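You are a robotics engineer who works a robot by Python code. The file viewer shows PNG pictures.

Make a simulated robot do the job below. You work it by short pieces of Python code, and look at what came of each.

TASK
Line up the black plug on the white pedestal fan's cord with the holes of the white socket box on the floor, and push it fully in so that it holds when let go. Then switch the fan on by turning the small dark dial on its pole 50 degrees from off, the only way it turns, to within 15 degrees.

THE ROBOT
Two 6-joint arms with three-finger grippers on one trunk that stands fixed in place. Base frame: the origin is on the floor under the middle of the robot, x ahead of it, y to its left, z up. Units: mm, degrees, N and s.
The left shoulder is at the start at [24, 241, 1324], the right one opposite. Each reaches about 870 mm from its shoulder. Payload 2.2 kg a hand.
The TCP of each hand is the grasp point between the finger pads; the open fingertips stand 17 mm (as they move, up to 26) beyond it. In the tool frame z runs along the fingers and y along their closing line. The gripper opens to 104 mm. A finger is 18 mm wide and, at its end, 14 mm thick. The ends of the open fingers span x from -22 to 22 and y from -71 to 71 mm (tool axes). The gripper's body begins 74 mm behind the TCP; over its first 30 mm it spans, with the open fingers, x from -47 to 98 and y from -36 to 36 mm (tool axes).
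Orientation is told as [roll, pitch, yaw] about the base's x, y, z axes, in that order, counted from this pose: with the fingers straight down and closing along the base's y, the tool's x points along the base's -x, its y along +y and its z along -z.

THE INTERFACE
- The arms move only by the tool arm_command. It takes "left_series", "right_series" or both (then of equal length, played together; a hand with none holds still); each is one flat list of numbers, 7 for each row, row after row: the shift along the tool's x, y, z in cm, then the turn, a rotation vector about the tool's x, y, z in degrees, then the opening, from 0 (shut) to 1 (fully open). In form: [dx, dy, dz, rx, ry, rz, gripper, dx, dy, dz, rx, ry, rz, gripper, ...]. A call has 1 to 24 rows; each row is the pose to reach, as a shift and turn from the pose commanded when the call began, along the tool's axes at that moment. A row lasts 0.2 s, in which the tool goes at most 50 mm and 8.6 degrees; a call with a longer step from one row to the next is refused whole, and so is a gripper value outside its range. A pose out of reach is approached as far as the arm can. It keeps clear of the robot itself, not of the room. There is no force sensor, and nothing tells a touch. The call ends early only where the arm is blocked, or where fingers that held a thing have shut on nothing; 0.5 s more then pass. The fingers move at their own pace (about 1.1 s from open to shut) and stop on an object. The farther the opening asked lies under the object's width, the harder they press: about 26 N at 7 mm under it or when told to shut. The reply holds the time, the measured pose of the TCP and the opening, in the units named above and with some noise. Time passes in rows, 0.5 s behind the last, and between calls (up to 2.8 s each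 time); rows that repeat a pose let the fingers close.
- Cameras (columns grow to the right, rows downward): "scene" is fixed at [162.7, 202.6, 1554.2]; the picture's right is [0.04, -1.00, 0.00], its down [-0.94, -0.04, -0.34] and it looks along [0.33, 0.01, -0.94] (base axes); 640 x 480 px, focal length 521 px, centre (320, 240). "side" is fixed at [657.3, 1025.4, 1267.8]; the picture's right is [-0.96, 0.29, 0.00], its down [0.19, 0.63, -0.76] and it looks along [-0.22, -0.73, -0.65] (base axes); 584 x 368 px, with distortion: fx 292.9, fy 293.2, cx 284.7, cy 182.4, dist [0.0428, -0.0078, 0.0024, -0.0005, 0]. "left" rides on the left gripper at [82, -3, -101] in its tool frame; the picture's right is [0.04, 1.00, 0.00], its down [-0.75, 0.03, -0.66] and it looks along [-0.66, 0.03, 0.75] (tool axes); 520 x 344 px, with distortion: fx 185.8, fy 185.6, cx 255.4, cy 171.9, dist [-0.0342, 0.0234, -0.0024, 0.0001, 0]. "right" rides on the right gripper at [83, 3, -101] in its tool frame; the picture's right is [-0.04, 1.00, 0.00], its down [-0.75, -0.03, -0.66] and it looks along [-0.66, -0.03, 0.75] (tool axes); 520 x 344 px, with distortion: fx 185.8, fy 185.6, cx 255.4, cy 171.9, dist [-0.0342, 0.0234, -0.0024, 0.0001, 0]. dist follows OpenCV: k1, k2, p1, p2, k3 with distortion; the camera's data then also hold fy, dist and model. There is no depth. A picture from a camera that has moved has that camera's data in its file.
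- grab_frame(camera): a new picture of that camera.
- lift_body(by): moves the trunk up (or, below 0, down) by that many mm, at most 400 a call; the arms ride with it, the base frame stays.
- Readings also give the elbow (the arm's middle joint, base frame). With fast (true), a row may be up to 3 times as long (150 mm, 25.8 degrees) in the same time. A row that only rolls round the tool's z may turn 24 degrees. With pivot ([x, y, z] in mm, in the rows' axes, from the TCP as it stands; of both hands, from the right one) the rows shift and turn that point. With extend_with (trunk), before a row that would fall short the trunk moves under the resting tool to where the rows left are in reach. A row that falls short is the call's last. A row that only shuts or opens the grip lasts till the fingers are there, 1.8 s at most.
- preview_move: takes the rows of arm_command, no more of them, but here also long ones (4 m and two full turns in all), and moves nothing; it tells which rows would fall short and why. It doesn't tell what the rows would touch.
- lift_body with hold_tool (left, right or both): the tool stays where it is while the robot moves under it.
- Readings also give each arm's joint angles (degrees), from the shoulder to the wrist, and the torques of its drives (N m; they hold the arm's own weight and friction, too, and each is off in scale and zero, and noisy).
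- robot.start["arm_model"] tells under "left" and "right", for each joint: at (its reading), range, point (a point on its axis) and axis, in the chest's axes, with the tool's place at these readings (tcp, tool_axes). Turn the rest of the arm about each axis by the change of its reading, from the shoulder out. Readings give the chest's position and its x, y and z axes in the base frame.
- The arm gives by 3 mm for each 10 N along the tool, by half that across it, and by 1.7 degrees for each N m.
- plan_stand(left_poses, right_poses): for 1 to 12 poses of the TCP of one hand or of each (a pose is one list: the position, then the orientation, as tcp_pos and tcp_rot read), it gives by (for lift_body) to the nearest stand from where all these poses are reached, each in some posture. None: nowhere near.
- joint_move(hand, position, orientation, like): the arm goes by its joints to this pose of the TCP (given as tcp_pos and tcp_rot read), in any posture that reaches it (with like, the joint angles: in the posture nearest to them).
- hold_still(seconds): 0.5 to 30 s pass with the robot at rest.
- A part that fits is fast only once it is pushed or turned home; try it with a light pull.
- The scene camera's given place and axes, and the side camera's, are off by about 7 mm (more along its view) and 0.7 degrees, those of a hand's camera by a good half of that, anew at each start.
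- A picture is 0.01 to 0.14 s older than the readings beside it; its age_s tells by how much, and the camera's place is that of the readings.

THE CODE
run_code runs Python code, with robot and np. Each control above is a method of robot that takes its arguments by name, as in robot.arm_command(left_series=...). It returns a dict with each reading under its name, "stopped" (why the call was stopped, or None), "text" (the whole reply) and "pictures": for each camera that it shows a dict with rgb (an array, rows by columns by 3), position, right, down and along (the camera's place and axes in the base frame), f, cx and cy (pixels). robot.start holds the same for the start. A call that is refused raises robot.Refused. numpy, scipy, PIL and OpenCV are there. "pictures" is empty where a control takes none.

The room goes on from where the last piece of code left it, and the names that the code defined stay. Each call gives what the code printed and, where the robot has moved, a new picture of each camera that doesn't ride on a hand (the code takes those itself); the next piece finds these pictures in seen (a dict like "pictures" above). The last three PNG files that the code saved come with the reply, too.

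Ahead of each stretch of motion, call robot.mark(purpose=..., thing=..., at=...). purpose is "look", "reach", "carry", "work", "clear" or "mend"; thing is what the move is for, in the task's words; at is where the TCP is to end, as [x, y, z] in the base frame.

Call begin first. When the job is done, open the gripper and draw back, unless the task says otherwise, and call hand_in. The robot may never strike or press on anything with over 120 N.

Request:
begin()

```text
The code runs in /workdir/runs/start0.
time: 0.0
left_tcp_pos: [291.8, 417.1, 868.2]
left_tcp_rot: [0.0, -0.1, 0.0]
left_grip_width: 103.9
left_joint angles: [-16.8, 49.5, 0.0, 116.2, 46.5, -90.0, 19.6]
left_joint torques: [4.96, 11.12, -0.99, 5.32, 0.0, -0.03, -0.02]
left_elbow: [-14.9, 502.5, 1101.9]
right_tcp_pos: [628.3, 4.6, 1010.5]
right_tcp_rot: [-0.1, 0.2, -0.1]
right_grip_width: 103.8
right_joint angles: [80.2, -21.7, 0.0, 2.3, -4.0, -82.5, 21.9]
right_joint torques: [16.44, -4.02, 0.38, 6.45, 0.08, -0.04, 0.03]
right_elbow: [344.2, -113.7, 1293.7]
trunk travel left (down, up): [-516.0, 226.0]
chest position: [4.3, 0.3, 1324.4]
chest axes: [[0.9999, 0.0, -0.0164], [0.0, 1.0, -0.0002], [0.0164, 0.0002, 0.9999]]
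at 0 s; pictures: scene, side
```

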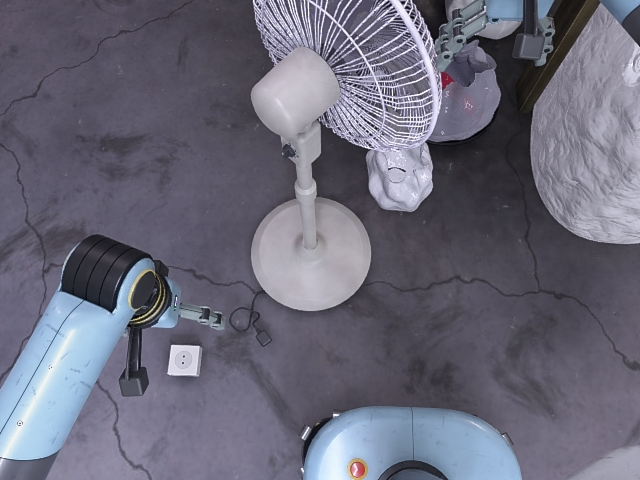

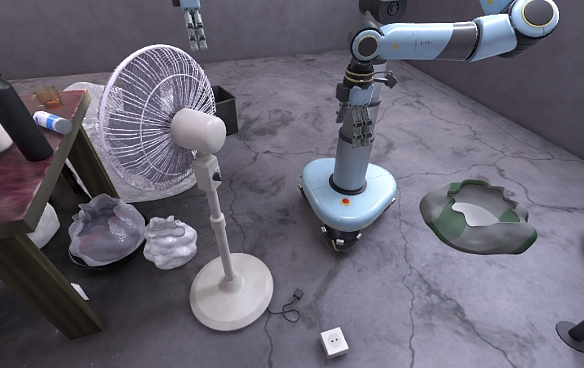

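```python
import numpy as np, cv2
from PIL import Image
S=robot.start
for k,v in S.items():
    if k not in('pictures','text'): print(k,v)
for c,p in S['pictures'].items():
    print(c,{k:v for k,v in p.items() if k!='rgb'})
def crop(p,box,s,name):
    im=Image.fromarray(np.asarray(p['rgb']).astype(np.uint8)).crop(box)
    im=im.resize((int(im.width*s),int(im.height*s)),Image.BICUBIC); im.save(name)
crop(S['pictures']['scene'],(150,280,310,400),7,'a.png')
crop(S['pictures']['side'],(250,270,370,368),8,'b.png')
crop(S['pictures']['scene'],(250,100,350,200),8,'c.png')
```

```text
stopped None
time 0.0
left_tcp_pos [291.8, 417.1, 868.2]
left_tcp_rot [0.0, -0.1, 0.0]
left_grip_width 103.9
left_joint angles [-16.8, 49.5, 0.0, 116.2, 46.5, -90.0, 19.6]
left_joint torques [4.96, 11.12, -0.99, 5.32, 0.0, -0.03, -0.02]
left_elbow [-14.9, 502.5, 1101.9]
right_tcp_pos [628.3, 4.6, 1010.5]
right_tcp_rot [-0.1, 0.2, -0.1]
right_grip_width 103.8
right_joint angles [80.2, -21.7, 0.0, 2.3, -4.0, -82.5, 21.9]
right_joint torques [16.44, -4.02, 0.38, 6.45, 0.08, -0.04, 0.03]
right_elbow [344.2, -113.7, 1293.7]
trunk travel left (down, up) [-516.0, 226.0]
chest position [4.3, 0.3, 1324.4]
chest axes [[0.9999, 0.0, -0.0164], [0.0, 1.0, -0.0002], [0.0164, 0.0002, 0.9999]]
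arm_model {'left': {'at': [-16.77, 49.53, 0.0, 116.15, 46.45, -89.99, 19.59], 'range': [[-66.0, 170.0], [-23.0, 147.0], [0.0, 0.0], [2.0, 144.0], [-164.0, 164.0], [-115.0, 115.0], [-172.0, 172.0]], 'point': [[19.5, 169.9, 0.3], [19.5, 240.9, 0.3], [0.3, 319.2, -63.7], [-15.5, 502.0, -221.7], [87.7, 488.8, -241.0], [290.6, 416.6, -237.7], [291.5, 416.6, -292.7]], 'axis': [[0.0, -1.0, -0.0002], [0.9576, 0.0001, -0.2881], [0.0, 0.0, 0.0], [-0.2192, -0.6489, -0.7287], [-0.942, 0.3353, -0.0152], [-0.3353, -0.9421, -0.0057], [-0.0164, -0.0002, 0.9999]], 'slides': [False, False, False, False, False, False, False], 'tcp': [294.1, 416.6, -449.8], 'tool_axes': [[-0.9999, 0.0001, -0.0164], [0.0, 1.0, 0.0002], [0.0164, 0.0002, -0.9999]]}, 'right': {'at': [80.18, -21.74, 0.0, 2.29, -3.98, -82.46, 21.91], 'range': [[-66.0, 170.0], [-23.0, 147.0], [0.0, 0.0], [2.0, 144.0], [-164.0, 164.0], [-115.0, 115.0], [-172.0, 172.0]], 'point': [[19.5, -170.5, 0.2], [19.5, -241.5, 0.2], [113.8, -203.4, -16.1], [338.8, -114.4, -24.1], [428.2, -76.4, -66.2], [626.7, 3.4, -91.8], [627.4, 3.4, -146.8]], 'axis': [[0.0, -1.0, -0.0002], [-0.1703, 0.0002, -0.9854], [0.0, 0.0, 0.0], [0.3651, -0.9288, -0.0633], [0.9214, 0.3702, -0.1185], [0.3734, -0.9276, 0.0056], [0.014, -0.0004, -0.9999]], 'slides': [False, False, False, False, False, False, False], 'tcp': [629.6, 3.3, -303.9], 'tool_axes': [[-0.9999, -0.0003, -0.014], [-0.0003, 1.0, -0.0004], [0.014, -0.0004, -0.9999]]}}
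scene {'position': array([ 162.7,  202.6, 1554.2]), 'right': array([ 0.0444, -0.999 ,  0.    ]), 'down': array([-0.9413, -0.0419, -0.335 ]), 'along': array([ 0.3347,  0.0149, -0.9422]), 'f': 521.2, 'cx': 320.0, 'cy': 240.0, 'age_s': 0.028}
right {'position': array([ 547.4,    6.5, 1109.4]), 'right': array([ 4.020e-02,  9.992e-01, -3.000e-04]), 'down': array([ 0.7552, -0.0302,  0.6549]), 'along': array([ 0.6543, -0.0266, -0.7558]), 'f': 185.8, 'cx': 255.4, 'cy': 171.9, 'fy': 185.6, 'dist': array([-0.0342,  0.0234, -0.0024,  0.0001,  0.    ]), 'model': 'radial', 'age_s': 0.038}
left {'position': array([209. , 415.2, 968.8]), 'right': array([-3.910e-02,  9.992e-01,  3.000e-04]), 'down': array([0.7545, 0.0294, 0.6557]), 'along': array([ 0.6552,  0.0259, -0.7551]), 'f': 185.8, 'cx': 255.4, 'cy': 171.9, 'fy': 185.6, 'dist': array([-0.0342,  0.0234, -0.0024,  0.0001,  0.    ]), 'model': 'radial', 'age_s': 0.022}
side {'position': array([ 657.3, 1025.4, 1267.8]), 'right': array([-0.9577,  0.2876,  0.    ]), 'down': array([ 0.1878,  0.6255, -0.7573]), 'along': array([-0.2178, -0.7253, -0.6531]), 'f': 292.9, 'cx': 284.7, 'cy': 182.4, 'fy': 293.2, 'dist': array([ 0.0428, -0.0078,  0.0024, -0.0005,  0.    ]), 'model': 'radial', 'age_s': 0.043}
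at 0 s; pictures: a.png, b.png, c.png
```

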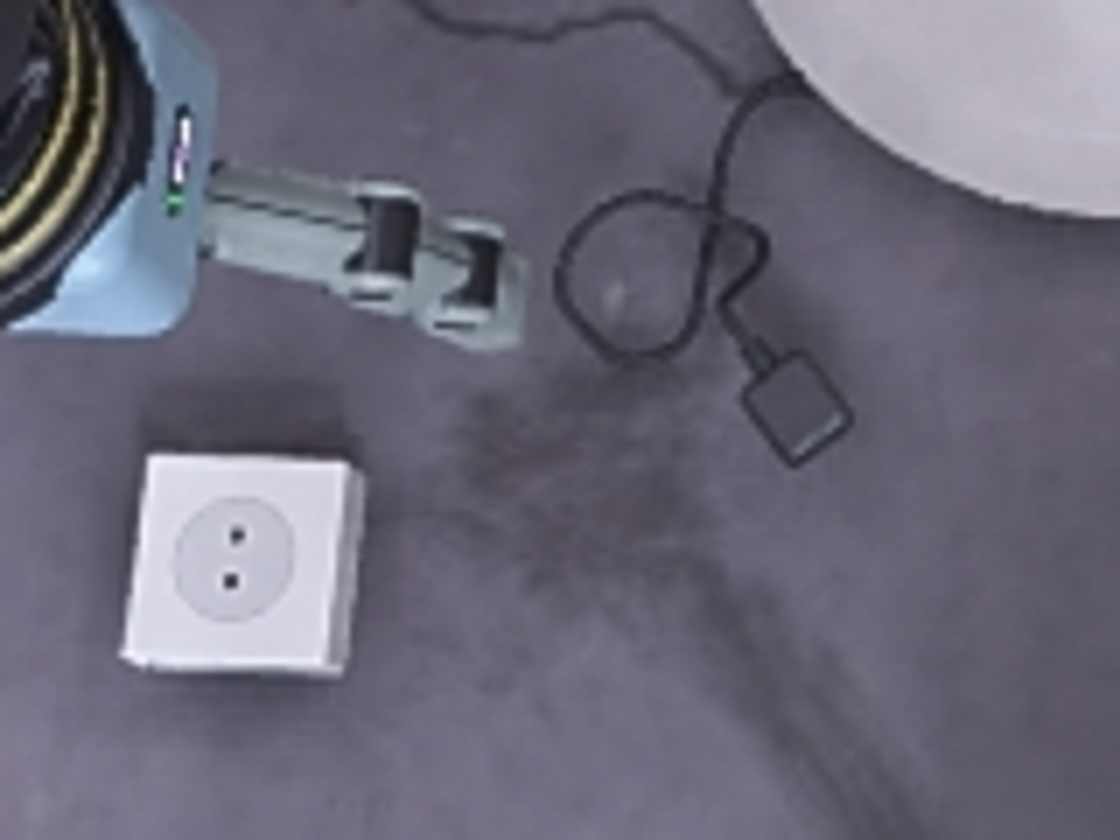

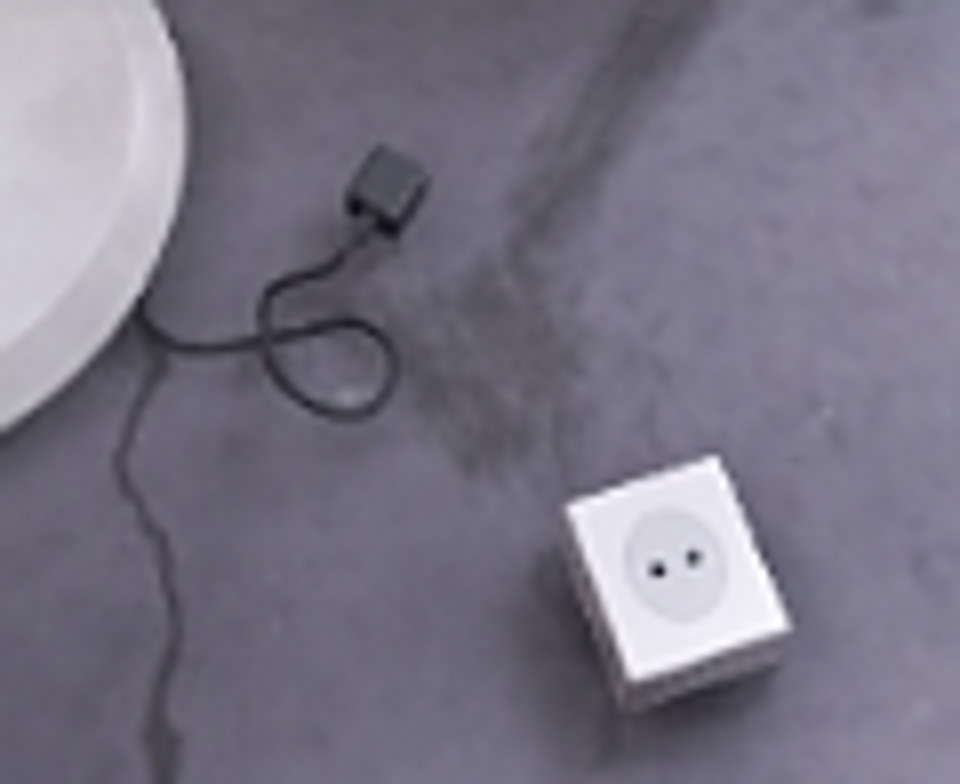

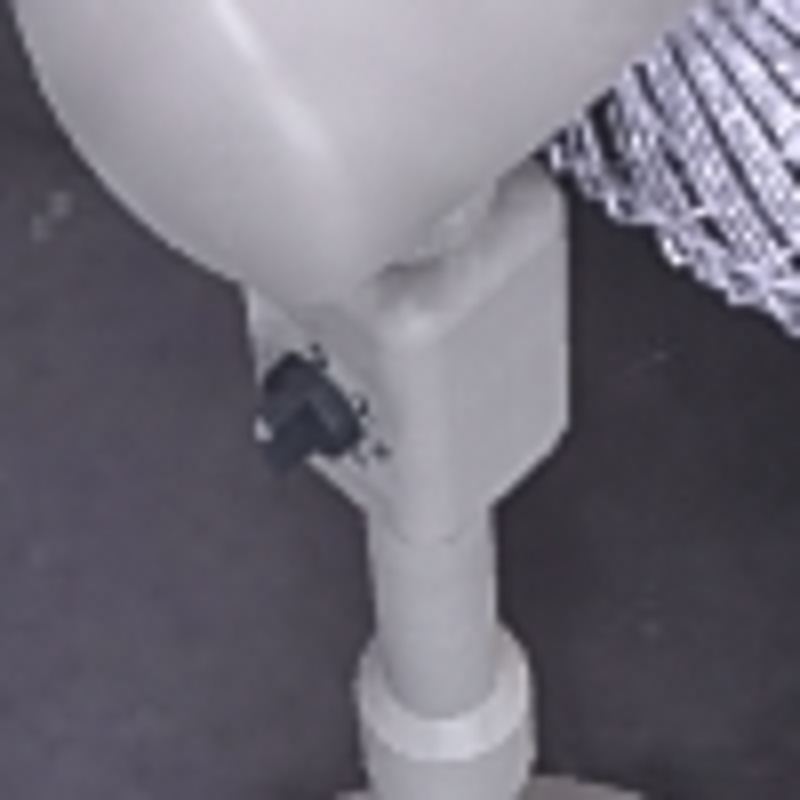

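```python
from scipy.spatial.transform import Rotation as Rot
np.set_printoptions(precision=2,suppress=True)
def KK(p): return np.array([[p['f'],0,p['cx']],[0,p.get('fy',p['f']),p['cy']],[0,0,1.]])
def DD(p): return np.array(p.get('dist',np.zeros(5)),float)
def RR(p): return np.array([p['right'],p['down'],p['along']],float)
def ray(p,uv):
    n=cv2.undistortPointsIter(np.array([[uv]],float),KK(p),DD(p),None,None,(3,100,1e-9))[0,0]
    d=RR(p).T@np.array([n[0],n[1],1]); return np.array(p['position'],float),d/np.linalg.norm(d)
def proj(p,X):
    X=np.atleast_2d(np.array(X,float)); Y=(X-p['position'])@RR(p).T
    return cv2.projectPoints(Y,np.zeros(3),np.zeros(3),KK(p),DD(p))[0][:,0]
def tri(*obs):
    A=np.zeros((3,3));b=np.zeros(3);rs=[]
    for p,uv in obs:
        o,d=ray(p,uv);M=np.eye(3)-np.outer(d,d);A+=M;b+=M@o;rs.append((o,M))
    X=np.linalg.solve(A,b); return X,[round(float(np.linalg.norm(M@(X-o))),1) for o,M in rs]
def onz(p,uv,z):
    o,d=ray(p,uv); return o+d*(z-o[2])/d[2]
def grab(c,n=6):
    ps=[]
    for i in range(n):
        r=robot.grab_frame(camera=c); ps.append(r['pictures'][c])
    p=dict(ps[-1]); p['rgb']=np.mean([np.asarray(q['rgb'],float) for q in ps],0)
    for k in('position','right','down','along'): p[k]=np.mean([q[k] for q in ps],0)
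    return p
def crop(p,box,s,name,g=1):
    a=np.asarray(p['rgb'],float)
    a=255*(a/255)**g
    im=Image.fromarray(np.clip(a,0,255).astype(np.uint8)).crop(box)
    im=im.resize((int(im.width*s),int(im.height*s)),Image.BICUBIC); im.save(name); return im
sc=S['pictures']['scene'];sd=S['pictures']['side']
A=lambda x,y:(150+x/7-.5,280+y/7-.5)
B=lambda x,y:(250+x/8-.5,270+y/8-.5)
for n,a,b in [('h1',(237,536),(657,570)),('h2',(231,581),(694,557)),('c_fl',(148,455),(632,680)),('c_fr',(350,461),(566,508)),('c_nr',(328,663),(718,456)),('c_nl',(122,655),(791,627)),('plug',(797,405),(388,182)),('cord0',(800,78),(140,305))]:
    print(n,*tri((sc,A(*a)),(sd,B(*b))))
r=robot.grab_frame(camera='left');print(r['text'])
crop(S['pictures']['left'],(0,0,520,344),2,'a.png')
crop(S['pictures']['right'],(0,0,520,344),2,'b.png')
crop(sd,(170,130,260,230),9,'c.png')
```

```text
h1 [335.37 609.98   5.75] [0.1, 0.1]
h2 [316.14 609.92   7.69] [0.8, 0.8]
c_fl [367.09 651.87   5.44] [0.1, 0.1]
c_fr [368.04 567.97   2.06] [1.0, 1.0]
c_nr [284.04 566.99   4.91] [2.2, 2.2]
c_nl [283.91 651.78   6.06] [1.6, 1.6]
plug [399.68 380.03  10.84] [0.4, 0.4]
cord0 [548.81 393.5  -19.6 ] [1.2, 1.2]
taken
at 0 s; pictures: a.png, b.png, c.png
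```

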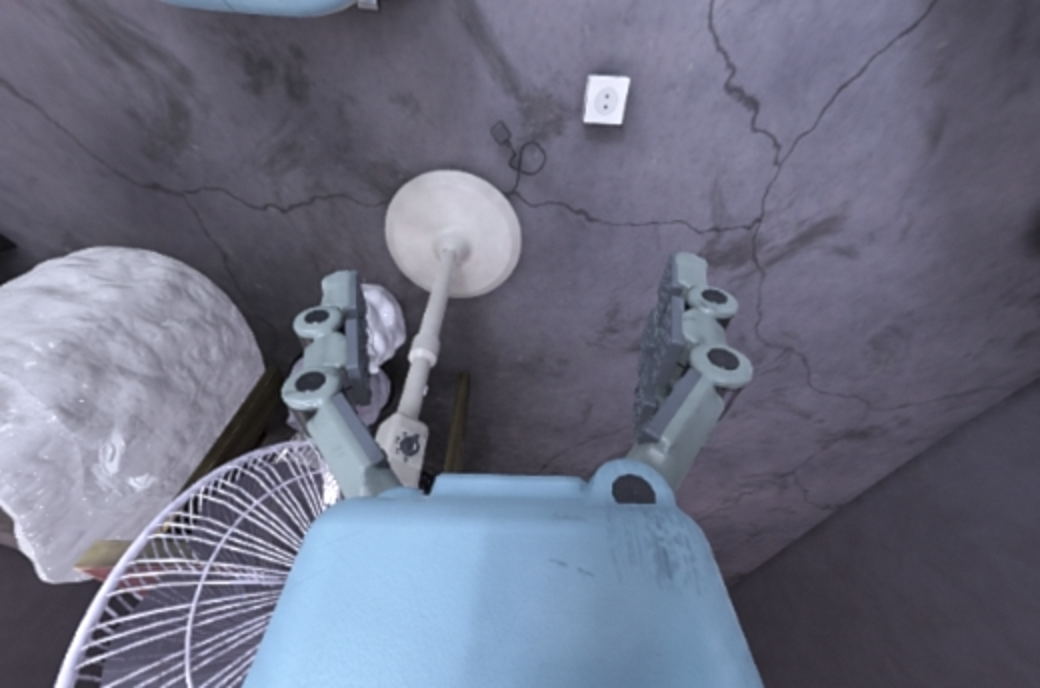

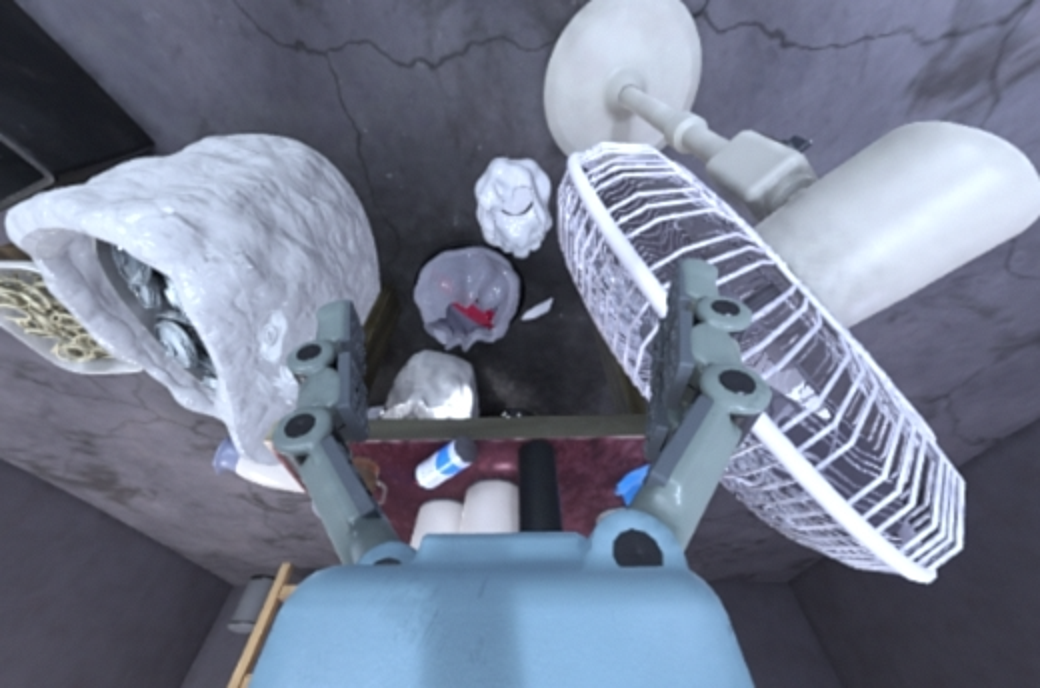

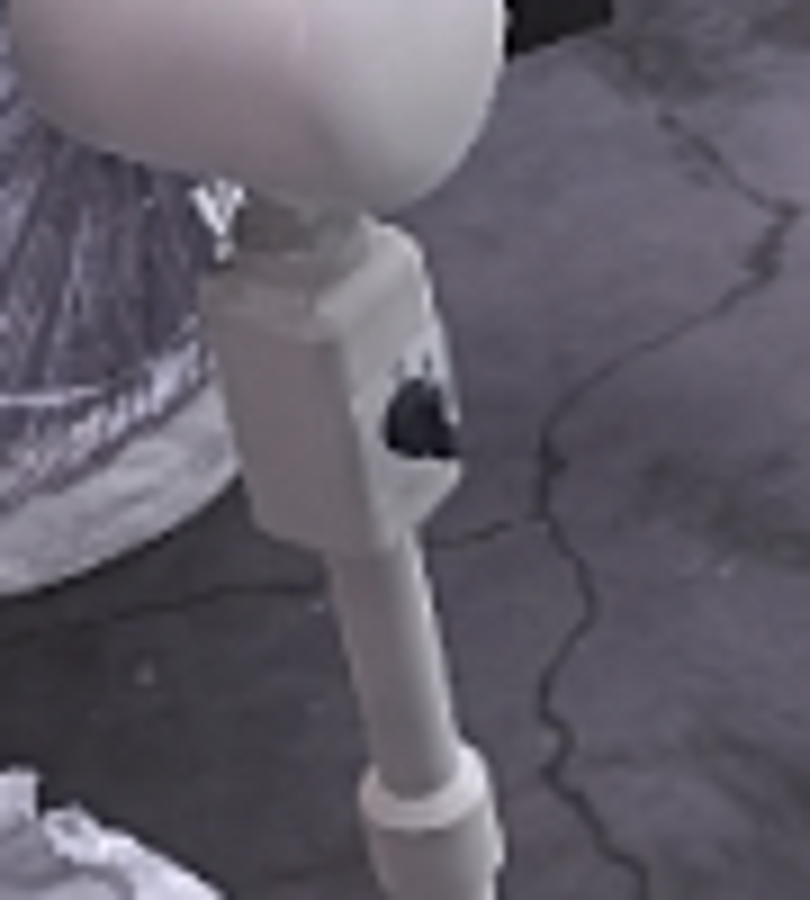

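```python
P0={c:grab(c,8) for c in('scene','side','left','right')}
crop(P0['scene'],(0,0,640,480),2,'a.png',0.8)
crop(P0['side'],(0,0,584,368),2.4,'b.png',0.8)
crop(P0['left'],(170,190,240,260),12,'c.png',0.8)
for poses in ([[400,380,25,0,0,35],[325,605,65,0,0,0]],[[400,380,25,0,0,35]],[[325,605,65,0,0,0]],[[400,380,25,0,0,-145]],[[325,605,65,0,0,180]]):
    print(poses,robot.plan_stand(left_poses=poses)['text'])
```

```text
[[400, 380, 25, 0, 0, 35], [325, 605, 65, 0, 0, 0]] by: None
[[400, 380, 25, 0, 0, 35]] by: None
[[325, 605, 65, 0, 0, 0]] by: None
[[400, 380, 25, 0, 0, -145]] by: None
[[325, 605, 65, 0, 0, 180]] by: None
at 0 s; pictures: scene, side, a.png, b.png, c.png
```

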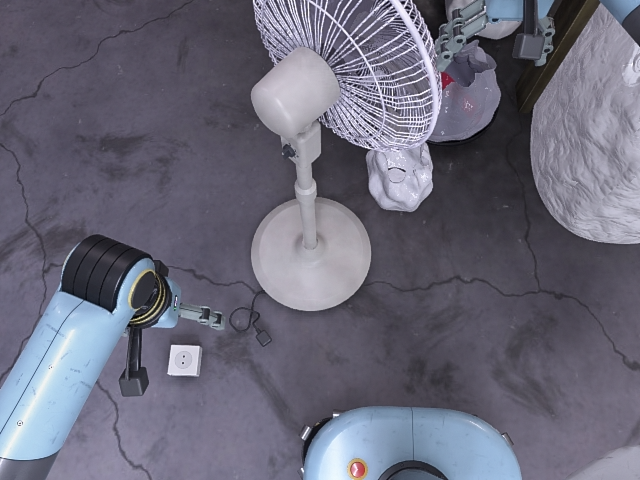

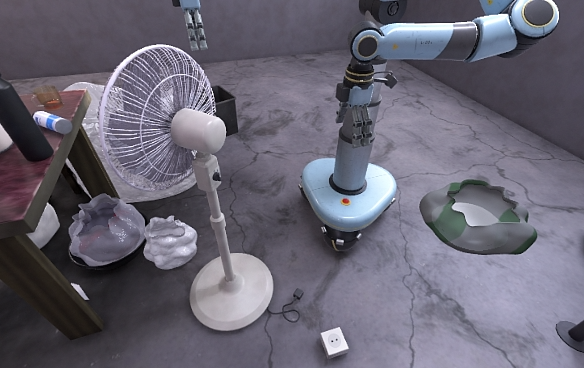

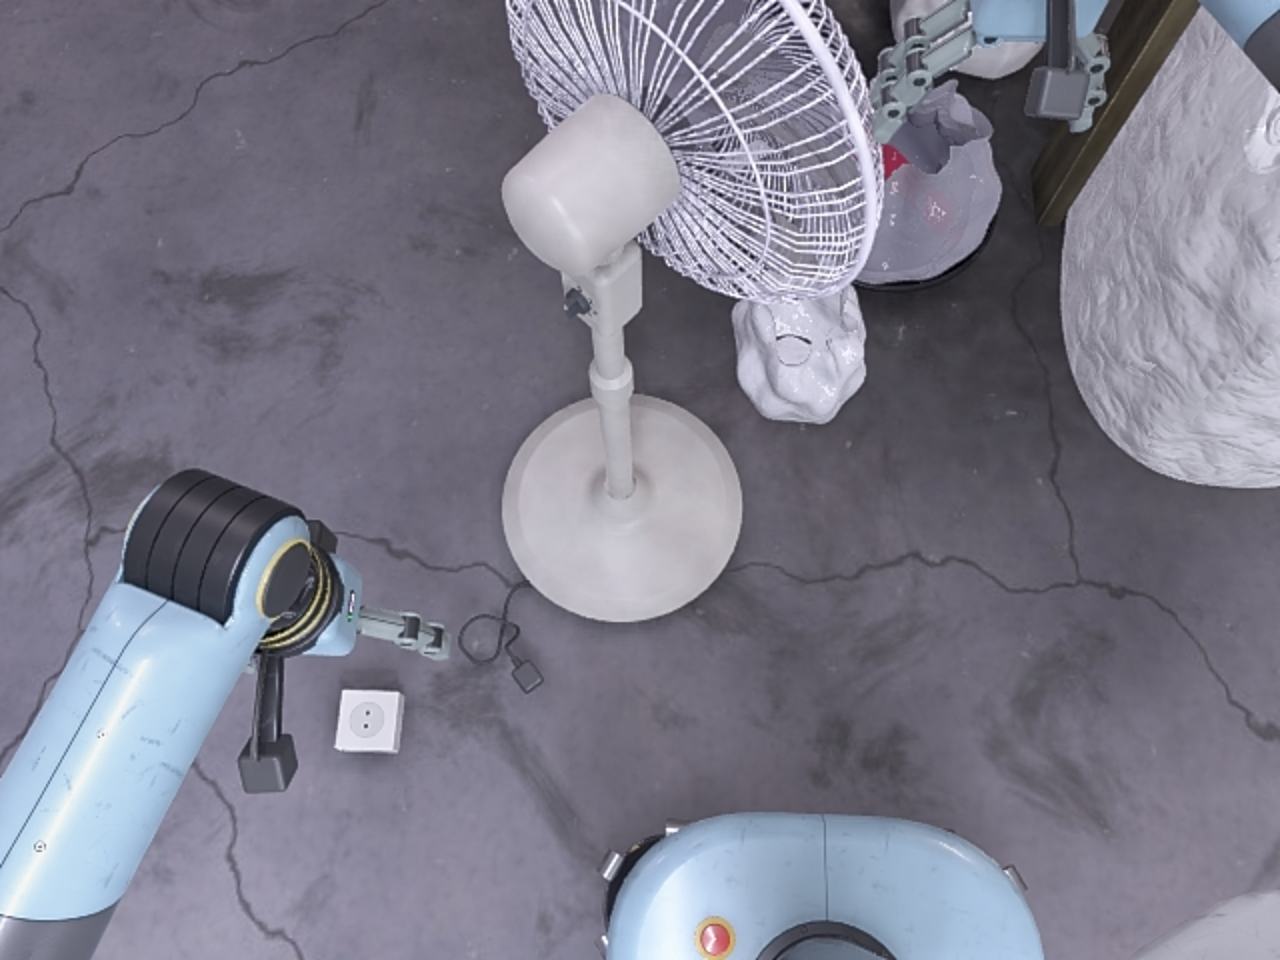

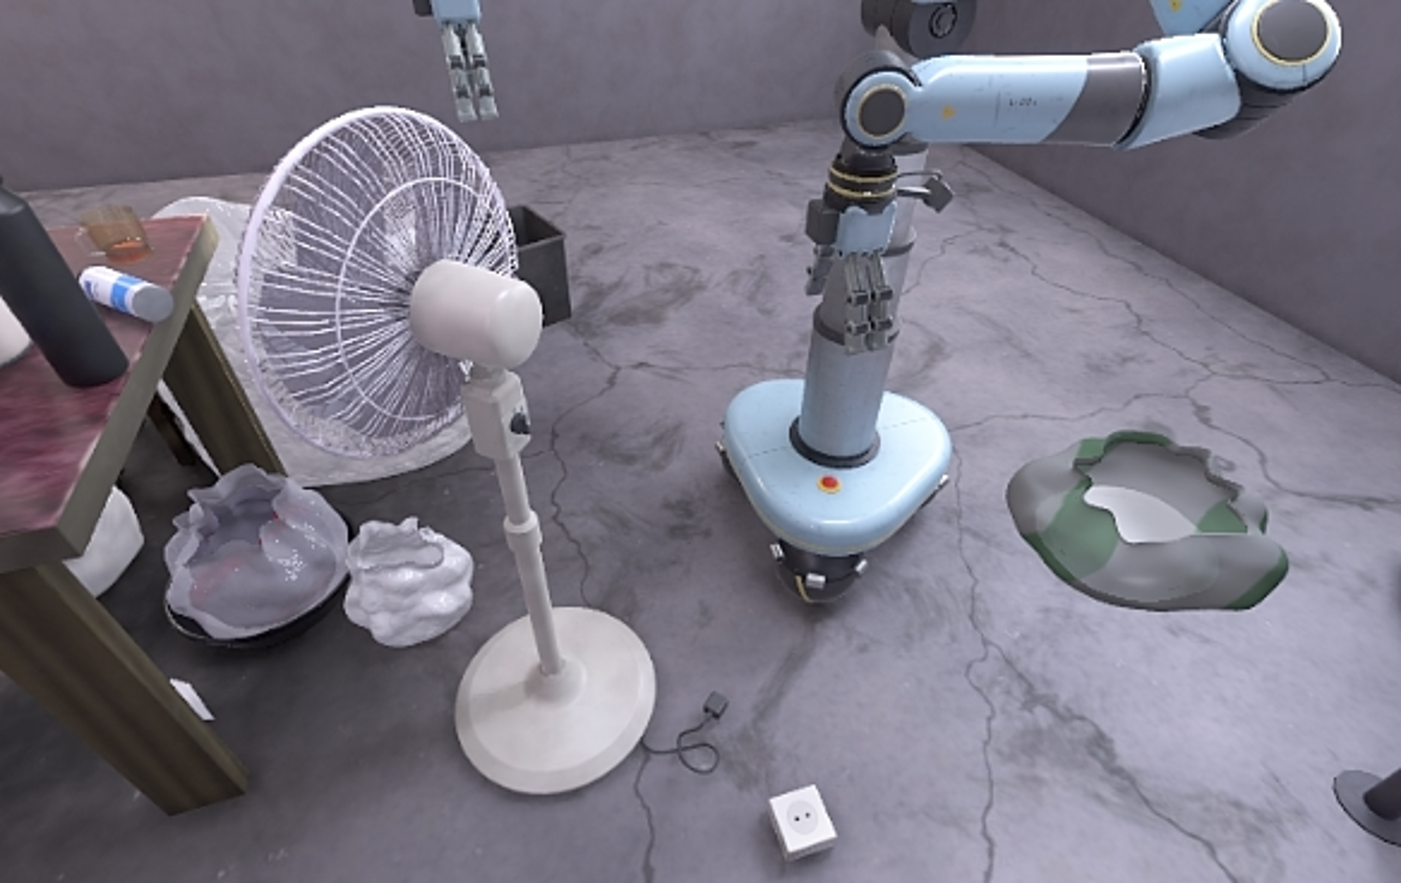

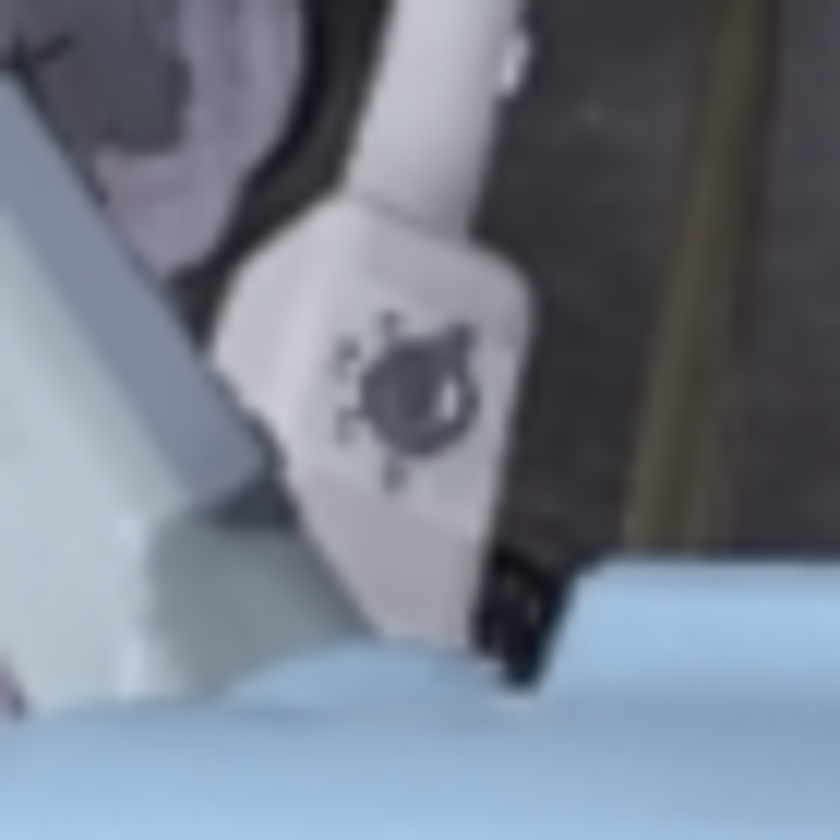

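```python
def ortho(p,z=0,x0=-100,x1=1200,y0=-600,y1=1200,res=2.):
    xs=np.arange(x1,x0,-res);ys=np.arange(y1,y0,-res)
    X,Y=np.meshgrid(xs,ys,indexing='ij')
    W=np.stack([X,Y,np.full_like(X,z)],-1).reshape(-1,3)
    uv,ok=fproj(p,W)
    uv[~ok]=-100
    m=uv.reshape(len(xs),len(ys),2).astype(np.float32)
    return cv2.remap(np.asarray(p['rgb'],np.float32),m[...,0],m[...,1],cv2.INTER_CUBIC,borderValue=0)
def fproj(p,W):
    Y=(W-p['position'])@RR(p).T
    x=Y[:,0]/Y[:,2];y=Y[:,1]/Y[:,2];r2=x*x+y*y;k1,k2,p1,p2,k3=DD(p)
    f=1+k1*r2+k2*r2*r2
    xd=x*f+2*p1*x*y+p2*(r2+2*x*x);yd=y*f+p1*(r2+2*y*y)+2*p2*x*y
    K=KK(p)
    return np.stack([K[0,0]*xd+K[0,2],K[1,1]*yd+K[1,2]],-1),(Y[:,2]>0)&(r2<3.2)
for c,n in(('scene','a'),('side','b'),('left','c')):
    o=ortho(P0[c],res=1.5)
    Image.fromarray(np.clip(255*(np.clip(o,0,255)/255)**.8,0,255).astype(np.uint8)).save(n+'.png')
```

```text
at 0 s; pictures: a.png, b.png, c.png
```

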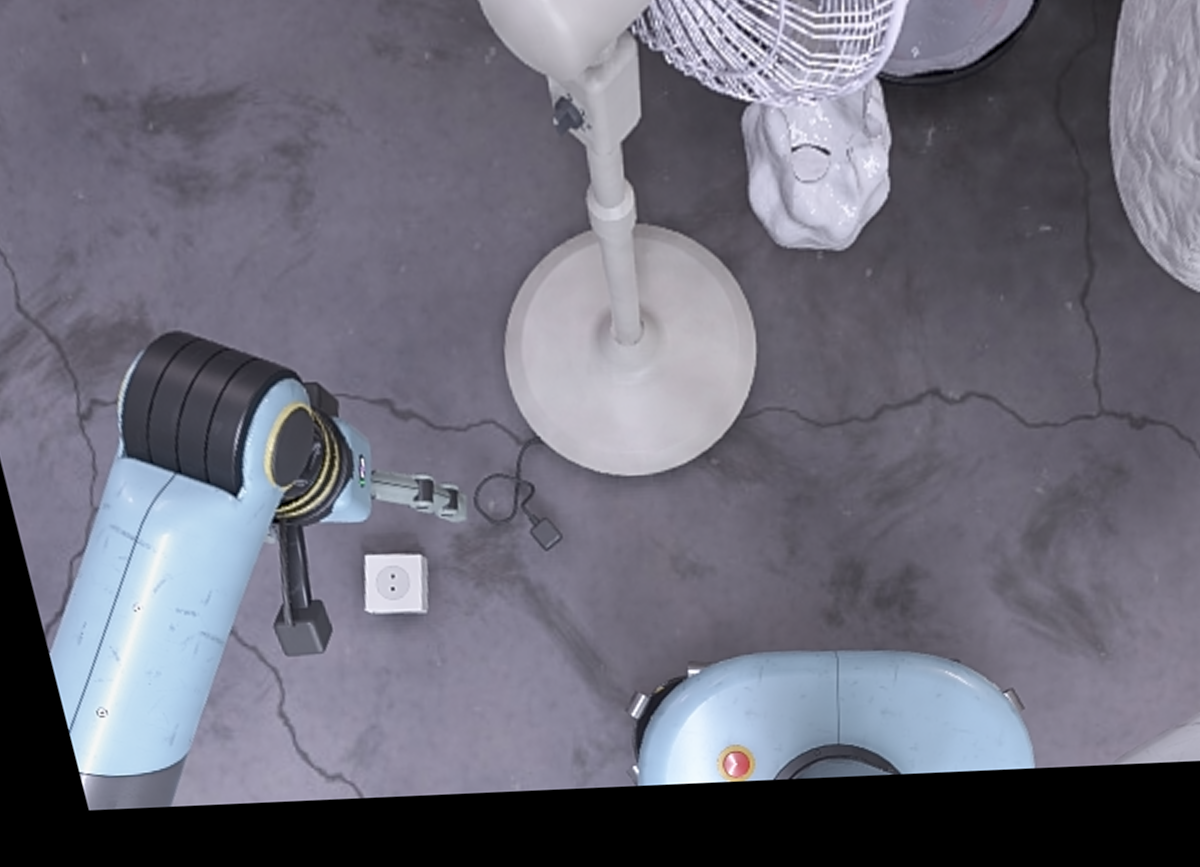

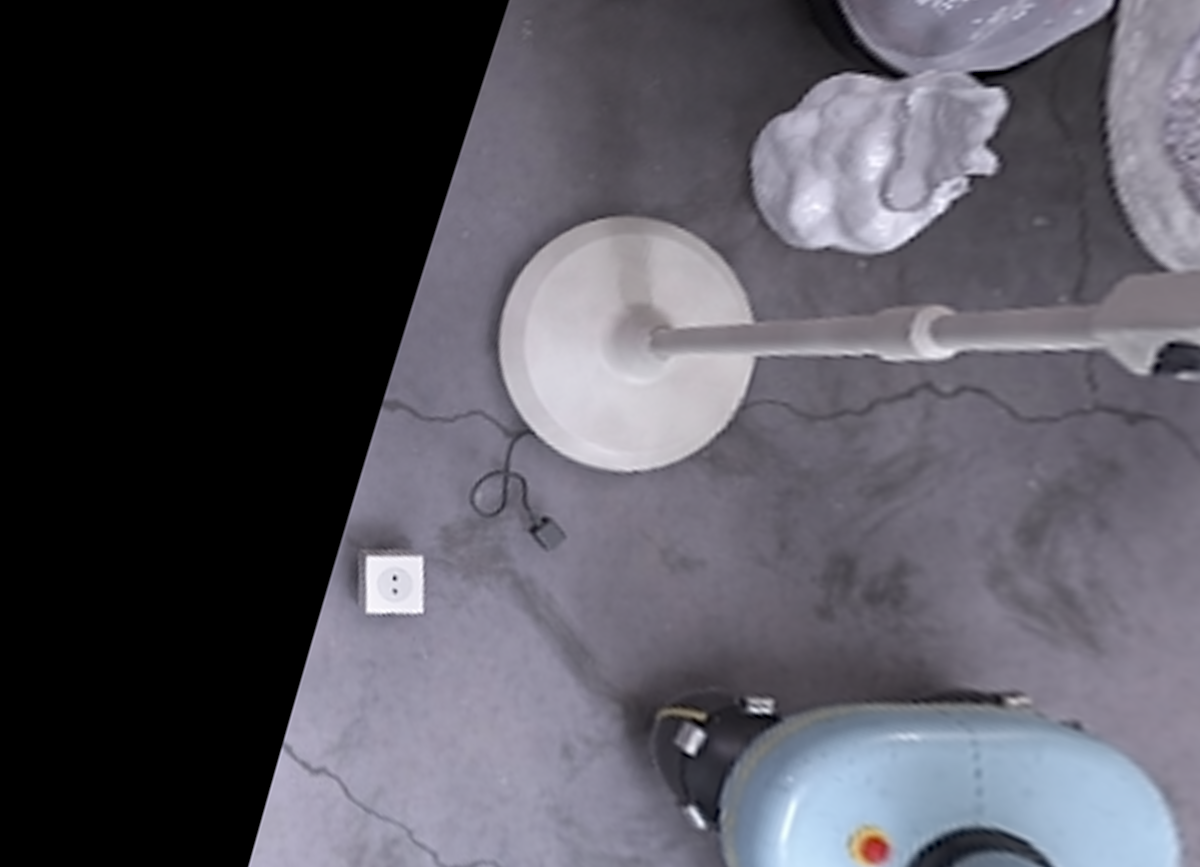

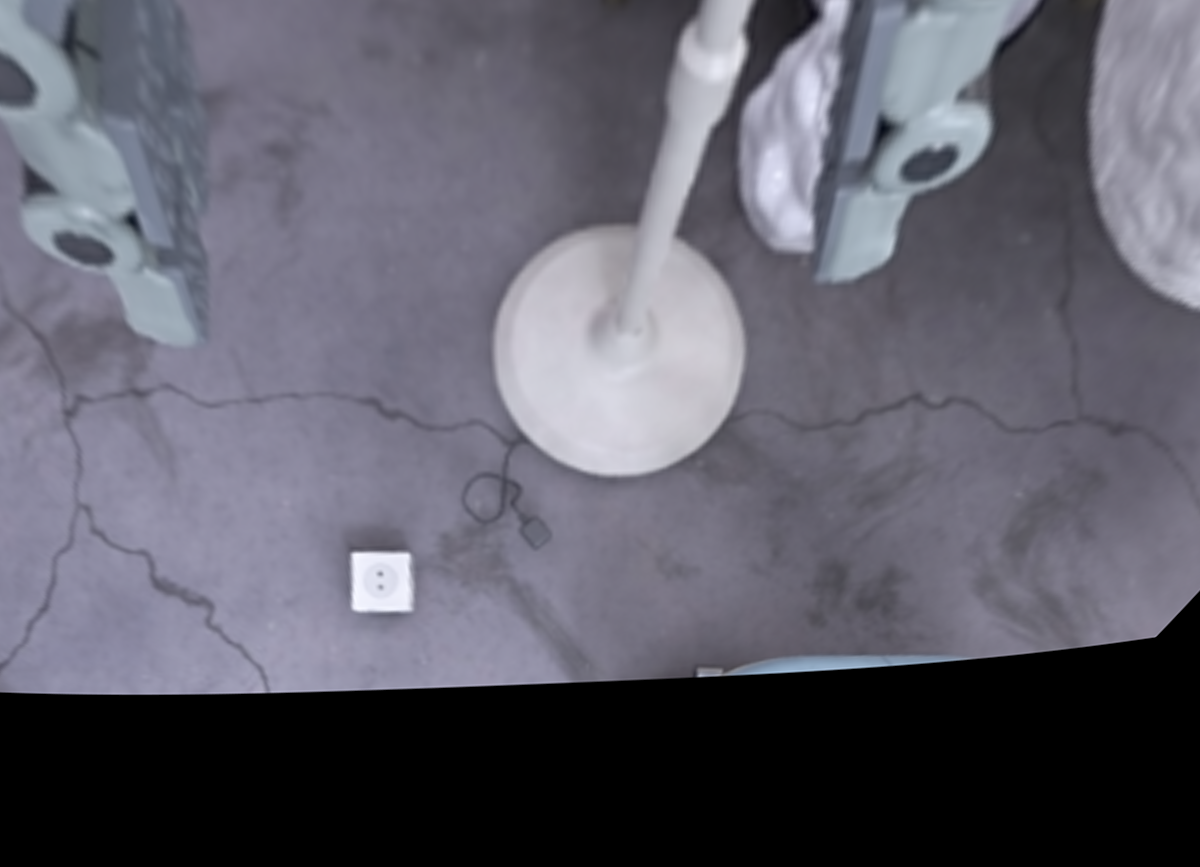

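```python
from scipy.optimize import least_squares
def corr(p,c):
    q=dict(p);R=RR(p);u,s,vt=np.linalg.svd(R);R=u@vt
    q['position']=np.array(p['position'],float)+R.T@np.array(c[:3])
    R2=Rot.from_rotvec(np.radians(c[3:6])).as_matrix()@R
    q['right'],q['down'],q['along']=R2;return q
def hp(o,s1=1.2,s2=10):
    g=np.log(np.clip(o.mean(-1),5,255)).astype(np.float32)
    return cv2.GaussianBlur(g,(0,0),s1)-cv2.GaussianBlur(g,(0,0),s2)
def match(pa,pb,box=(-300,1400,-900,1400),res=2.5,w=18,sr=14,step=14,thr=.8,s1=1.3):
    x0,x1,y0,y1=box
    oa=ortho(pa,0,*box,res);ob=ortho(pb,0,*box,res);a=hp(oa,s1);b=hp(ob,s1);out=[]
    def fl(o):
        m=o.mean(-1);return (m>30)&(m<165)&(o[...,1]<o[...,0]+2)&(o[...,2]-o[...,0]<30)
    fa,fb=fl(oa),fl(ob)
    for i in range(w+sr,a.shape[0]-w-sr,step):
        for j in range(w+sr,a.shape[1]-w-sr,step):
            if fa[i-w-3:i+w+4,j-w-3:j+w+4].mean()<.995 or fb[i-w-6:i+w+7,j-w-6:j+w+7].mean()<.995: continue
            t=a[i-w:i+w+1,j-w:j+w+1]
            if t.std()<.008: continue
            r=cv2.matchTemplate(b[i-w-sr:i+w+sr+1,j-w-sr:j+w+sr+1],t,cv2.TM_CCOEFF_NORMED)
            k=np.unravel_index(r.argmax(),r.shape)
            if r[k]<thr or min(k)<1 or max(k)>2*sr-1: continue
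            n=r[k[0]-1:k[0]+2,k[1]-1:k[1]+2]
            g=np.array([n[2,1]-n[0,1],n[1,2]-n[1,0]])/2
            hxy=(n[2,2]+n[0,0]-n[0,2]-n[2,0])/4
            H=np.array([[n[2,1]+n[0,1]-2*n[1,1],hxy],[hxy,n[1,2]+n[1,0]-2*n[1,1]]])
            if np.linalg.eigvalsh(-H)[0]<.02: continue
            d=np.array(k)-sr-np.linalg.solve(H,g)
            Xa=np.array([[x1-i*res,y1-j*res,0]]);Xb=Xa-np.array([d[0],d[1],0])*res
            out.append((fproj(pa,Xa)[0][0],fproj(pb,Xb)[0][0]))
    return np.array(out)
def rays(p,uv):
    n=cv2.undistortPointsIter(np.array(uv,float).reshape(-1,1,2),KK(p),DD(p),None,None,(3,50,1e-9))[:,0]
    return np.c_[n,np.ones(len(n))]@RR(p)
def onzs(p,uv,z=0):
    d=rays(p,uv);return p['position']+d*((z-p['position'][2])/d[:,2])[:,None]
cams=['scene','side','left','right']
M={}
for a,b in[('scene','side'),('scene','left'),('scene','right'),('side','left'),('left','right')]:
    M[a,b]=match(P0[a],P0[b]);print(a,b,len(M[a,b]))
sig={'scene':[5,5,9,.5,.5,.5],'side':[5,5,9,.5,.5,.5],'left':[3,3,5,.3,.3,.3],'right':[3,3,5,.3,.3,.3]}
def res(x):
    C={c:corr(P0[c],x[6*i:6*i+6]) for i,c in enumerate(cams)};r=[]
    for (a,b),m in M.items():
        if len(m): r.append(((onzs(C[a],m[:,0])-onzs(C[b],m[:,1]))[:,:2]/1.5).ravel())
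    r=np.concatenate(r);r=np.sign(r)*np.sqrt(np.log1p(r*r))
    return np.r_[r,x/np.concatenate([sig[c] for c in cams])]
o=least_squares(res,np.zeros(24));CC={c:o.x[6*i:6*i+6] for i,c in enumerate(cams)};print(CC,np.median(abs(o.fun)))
C0={c:corr(P0[c],CC[c]) for c in cams}
sc,sd=C0['scene'],C0['side']
for n,a,b in [('h1',(237,536),(657,570)),('h2',(231,581),(694,557)),('c_fl',(148,455),(632,680)),('c_fr',(350,461),(566,508)),('c_nr',(328,663),(718,456)),('c_nl',(122,655),(791,627)),('plug',(797,405),(388,182)),('cord0',(800,78),(140,305))]:
    print(n,*tri((sc,A(*a)),(sd,B(*b))))
print('dial',tri((sc,(250+305/8-.5,100+410/8-.5)),(sd,(170+420/9-.5,130+420/9-.5)),(C0['left'],(170+420/12-.5,190+397/12-.5))))
crop(P0['scene'],(220,280,290,355),14,'a.png',.7)
crop(P0['side'],(262,280,312,330),20,'b.png',.7)
crop(P0['left'],(235,52,285,102),20,'c.png',.7)
```

```text
scene side 216
scene left 428
scene right 0
side left 204
left right 0
{'scene': array([ 0.7 , -1.65,  6.43, -0.08,  0.62, -0.49]), 'side': array([ 2.31,  0.25, 17.78,  0.23, -0.17,  0.06]), 'left': array([ 1.34,  1.74, -3.64,  0.29,  0.12,  0.17]), 'right': array([0., 0., 0., 0., 0., 0.])} 0.20612877781130584
h1 [338.59 619.5   39.32] [0.2, 0.2]
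h2 [319.92 619.47  41.03] [0.3, 0.3]
c_fl [369.6  660.13  40.48] [0.2, 0.2]
c_fr [370.14 578.59  34.82] [1.0, 1.0]
c_nr [288.48 577.78  36.94] [1.6, 1.6]
c_nl [288.83 660.23  40.38] [0.7, 0.7]
plug [400.1  395.09  38.51] [0.3, 0.3]
cord0 [545.15 408.23  10.39] [0.4, 0.4]
dial (array([651.09, 294.03, 683.4 ]), [0.6, 1.1, 1.3])
at 0 s; pictures: a.png, b.png, c.png
```

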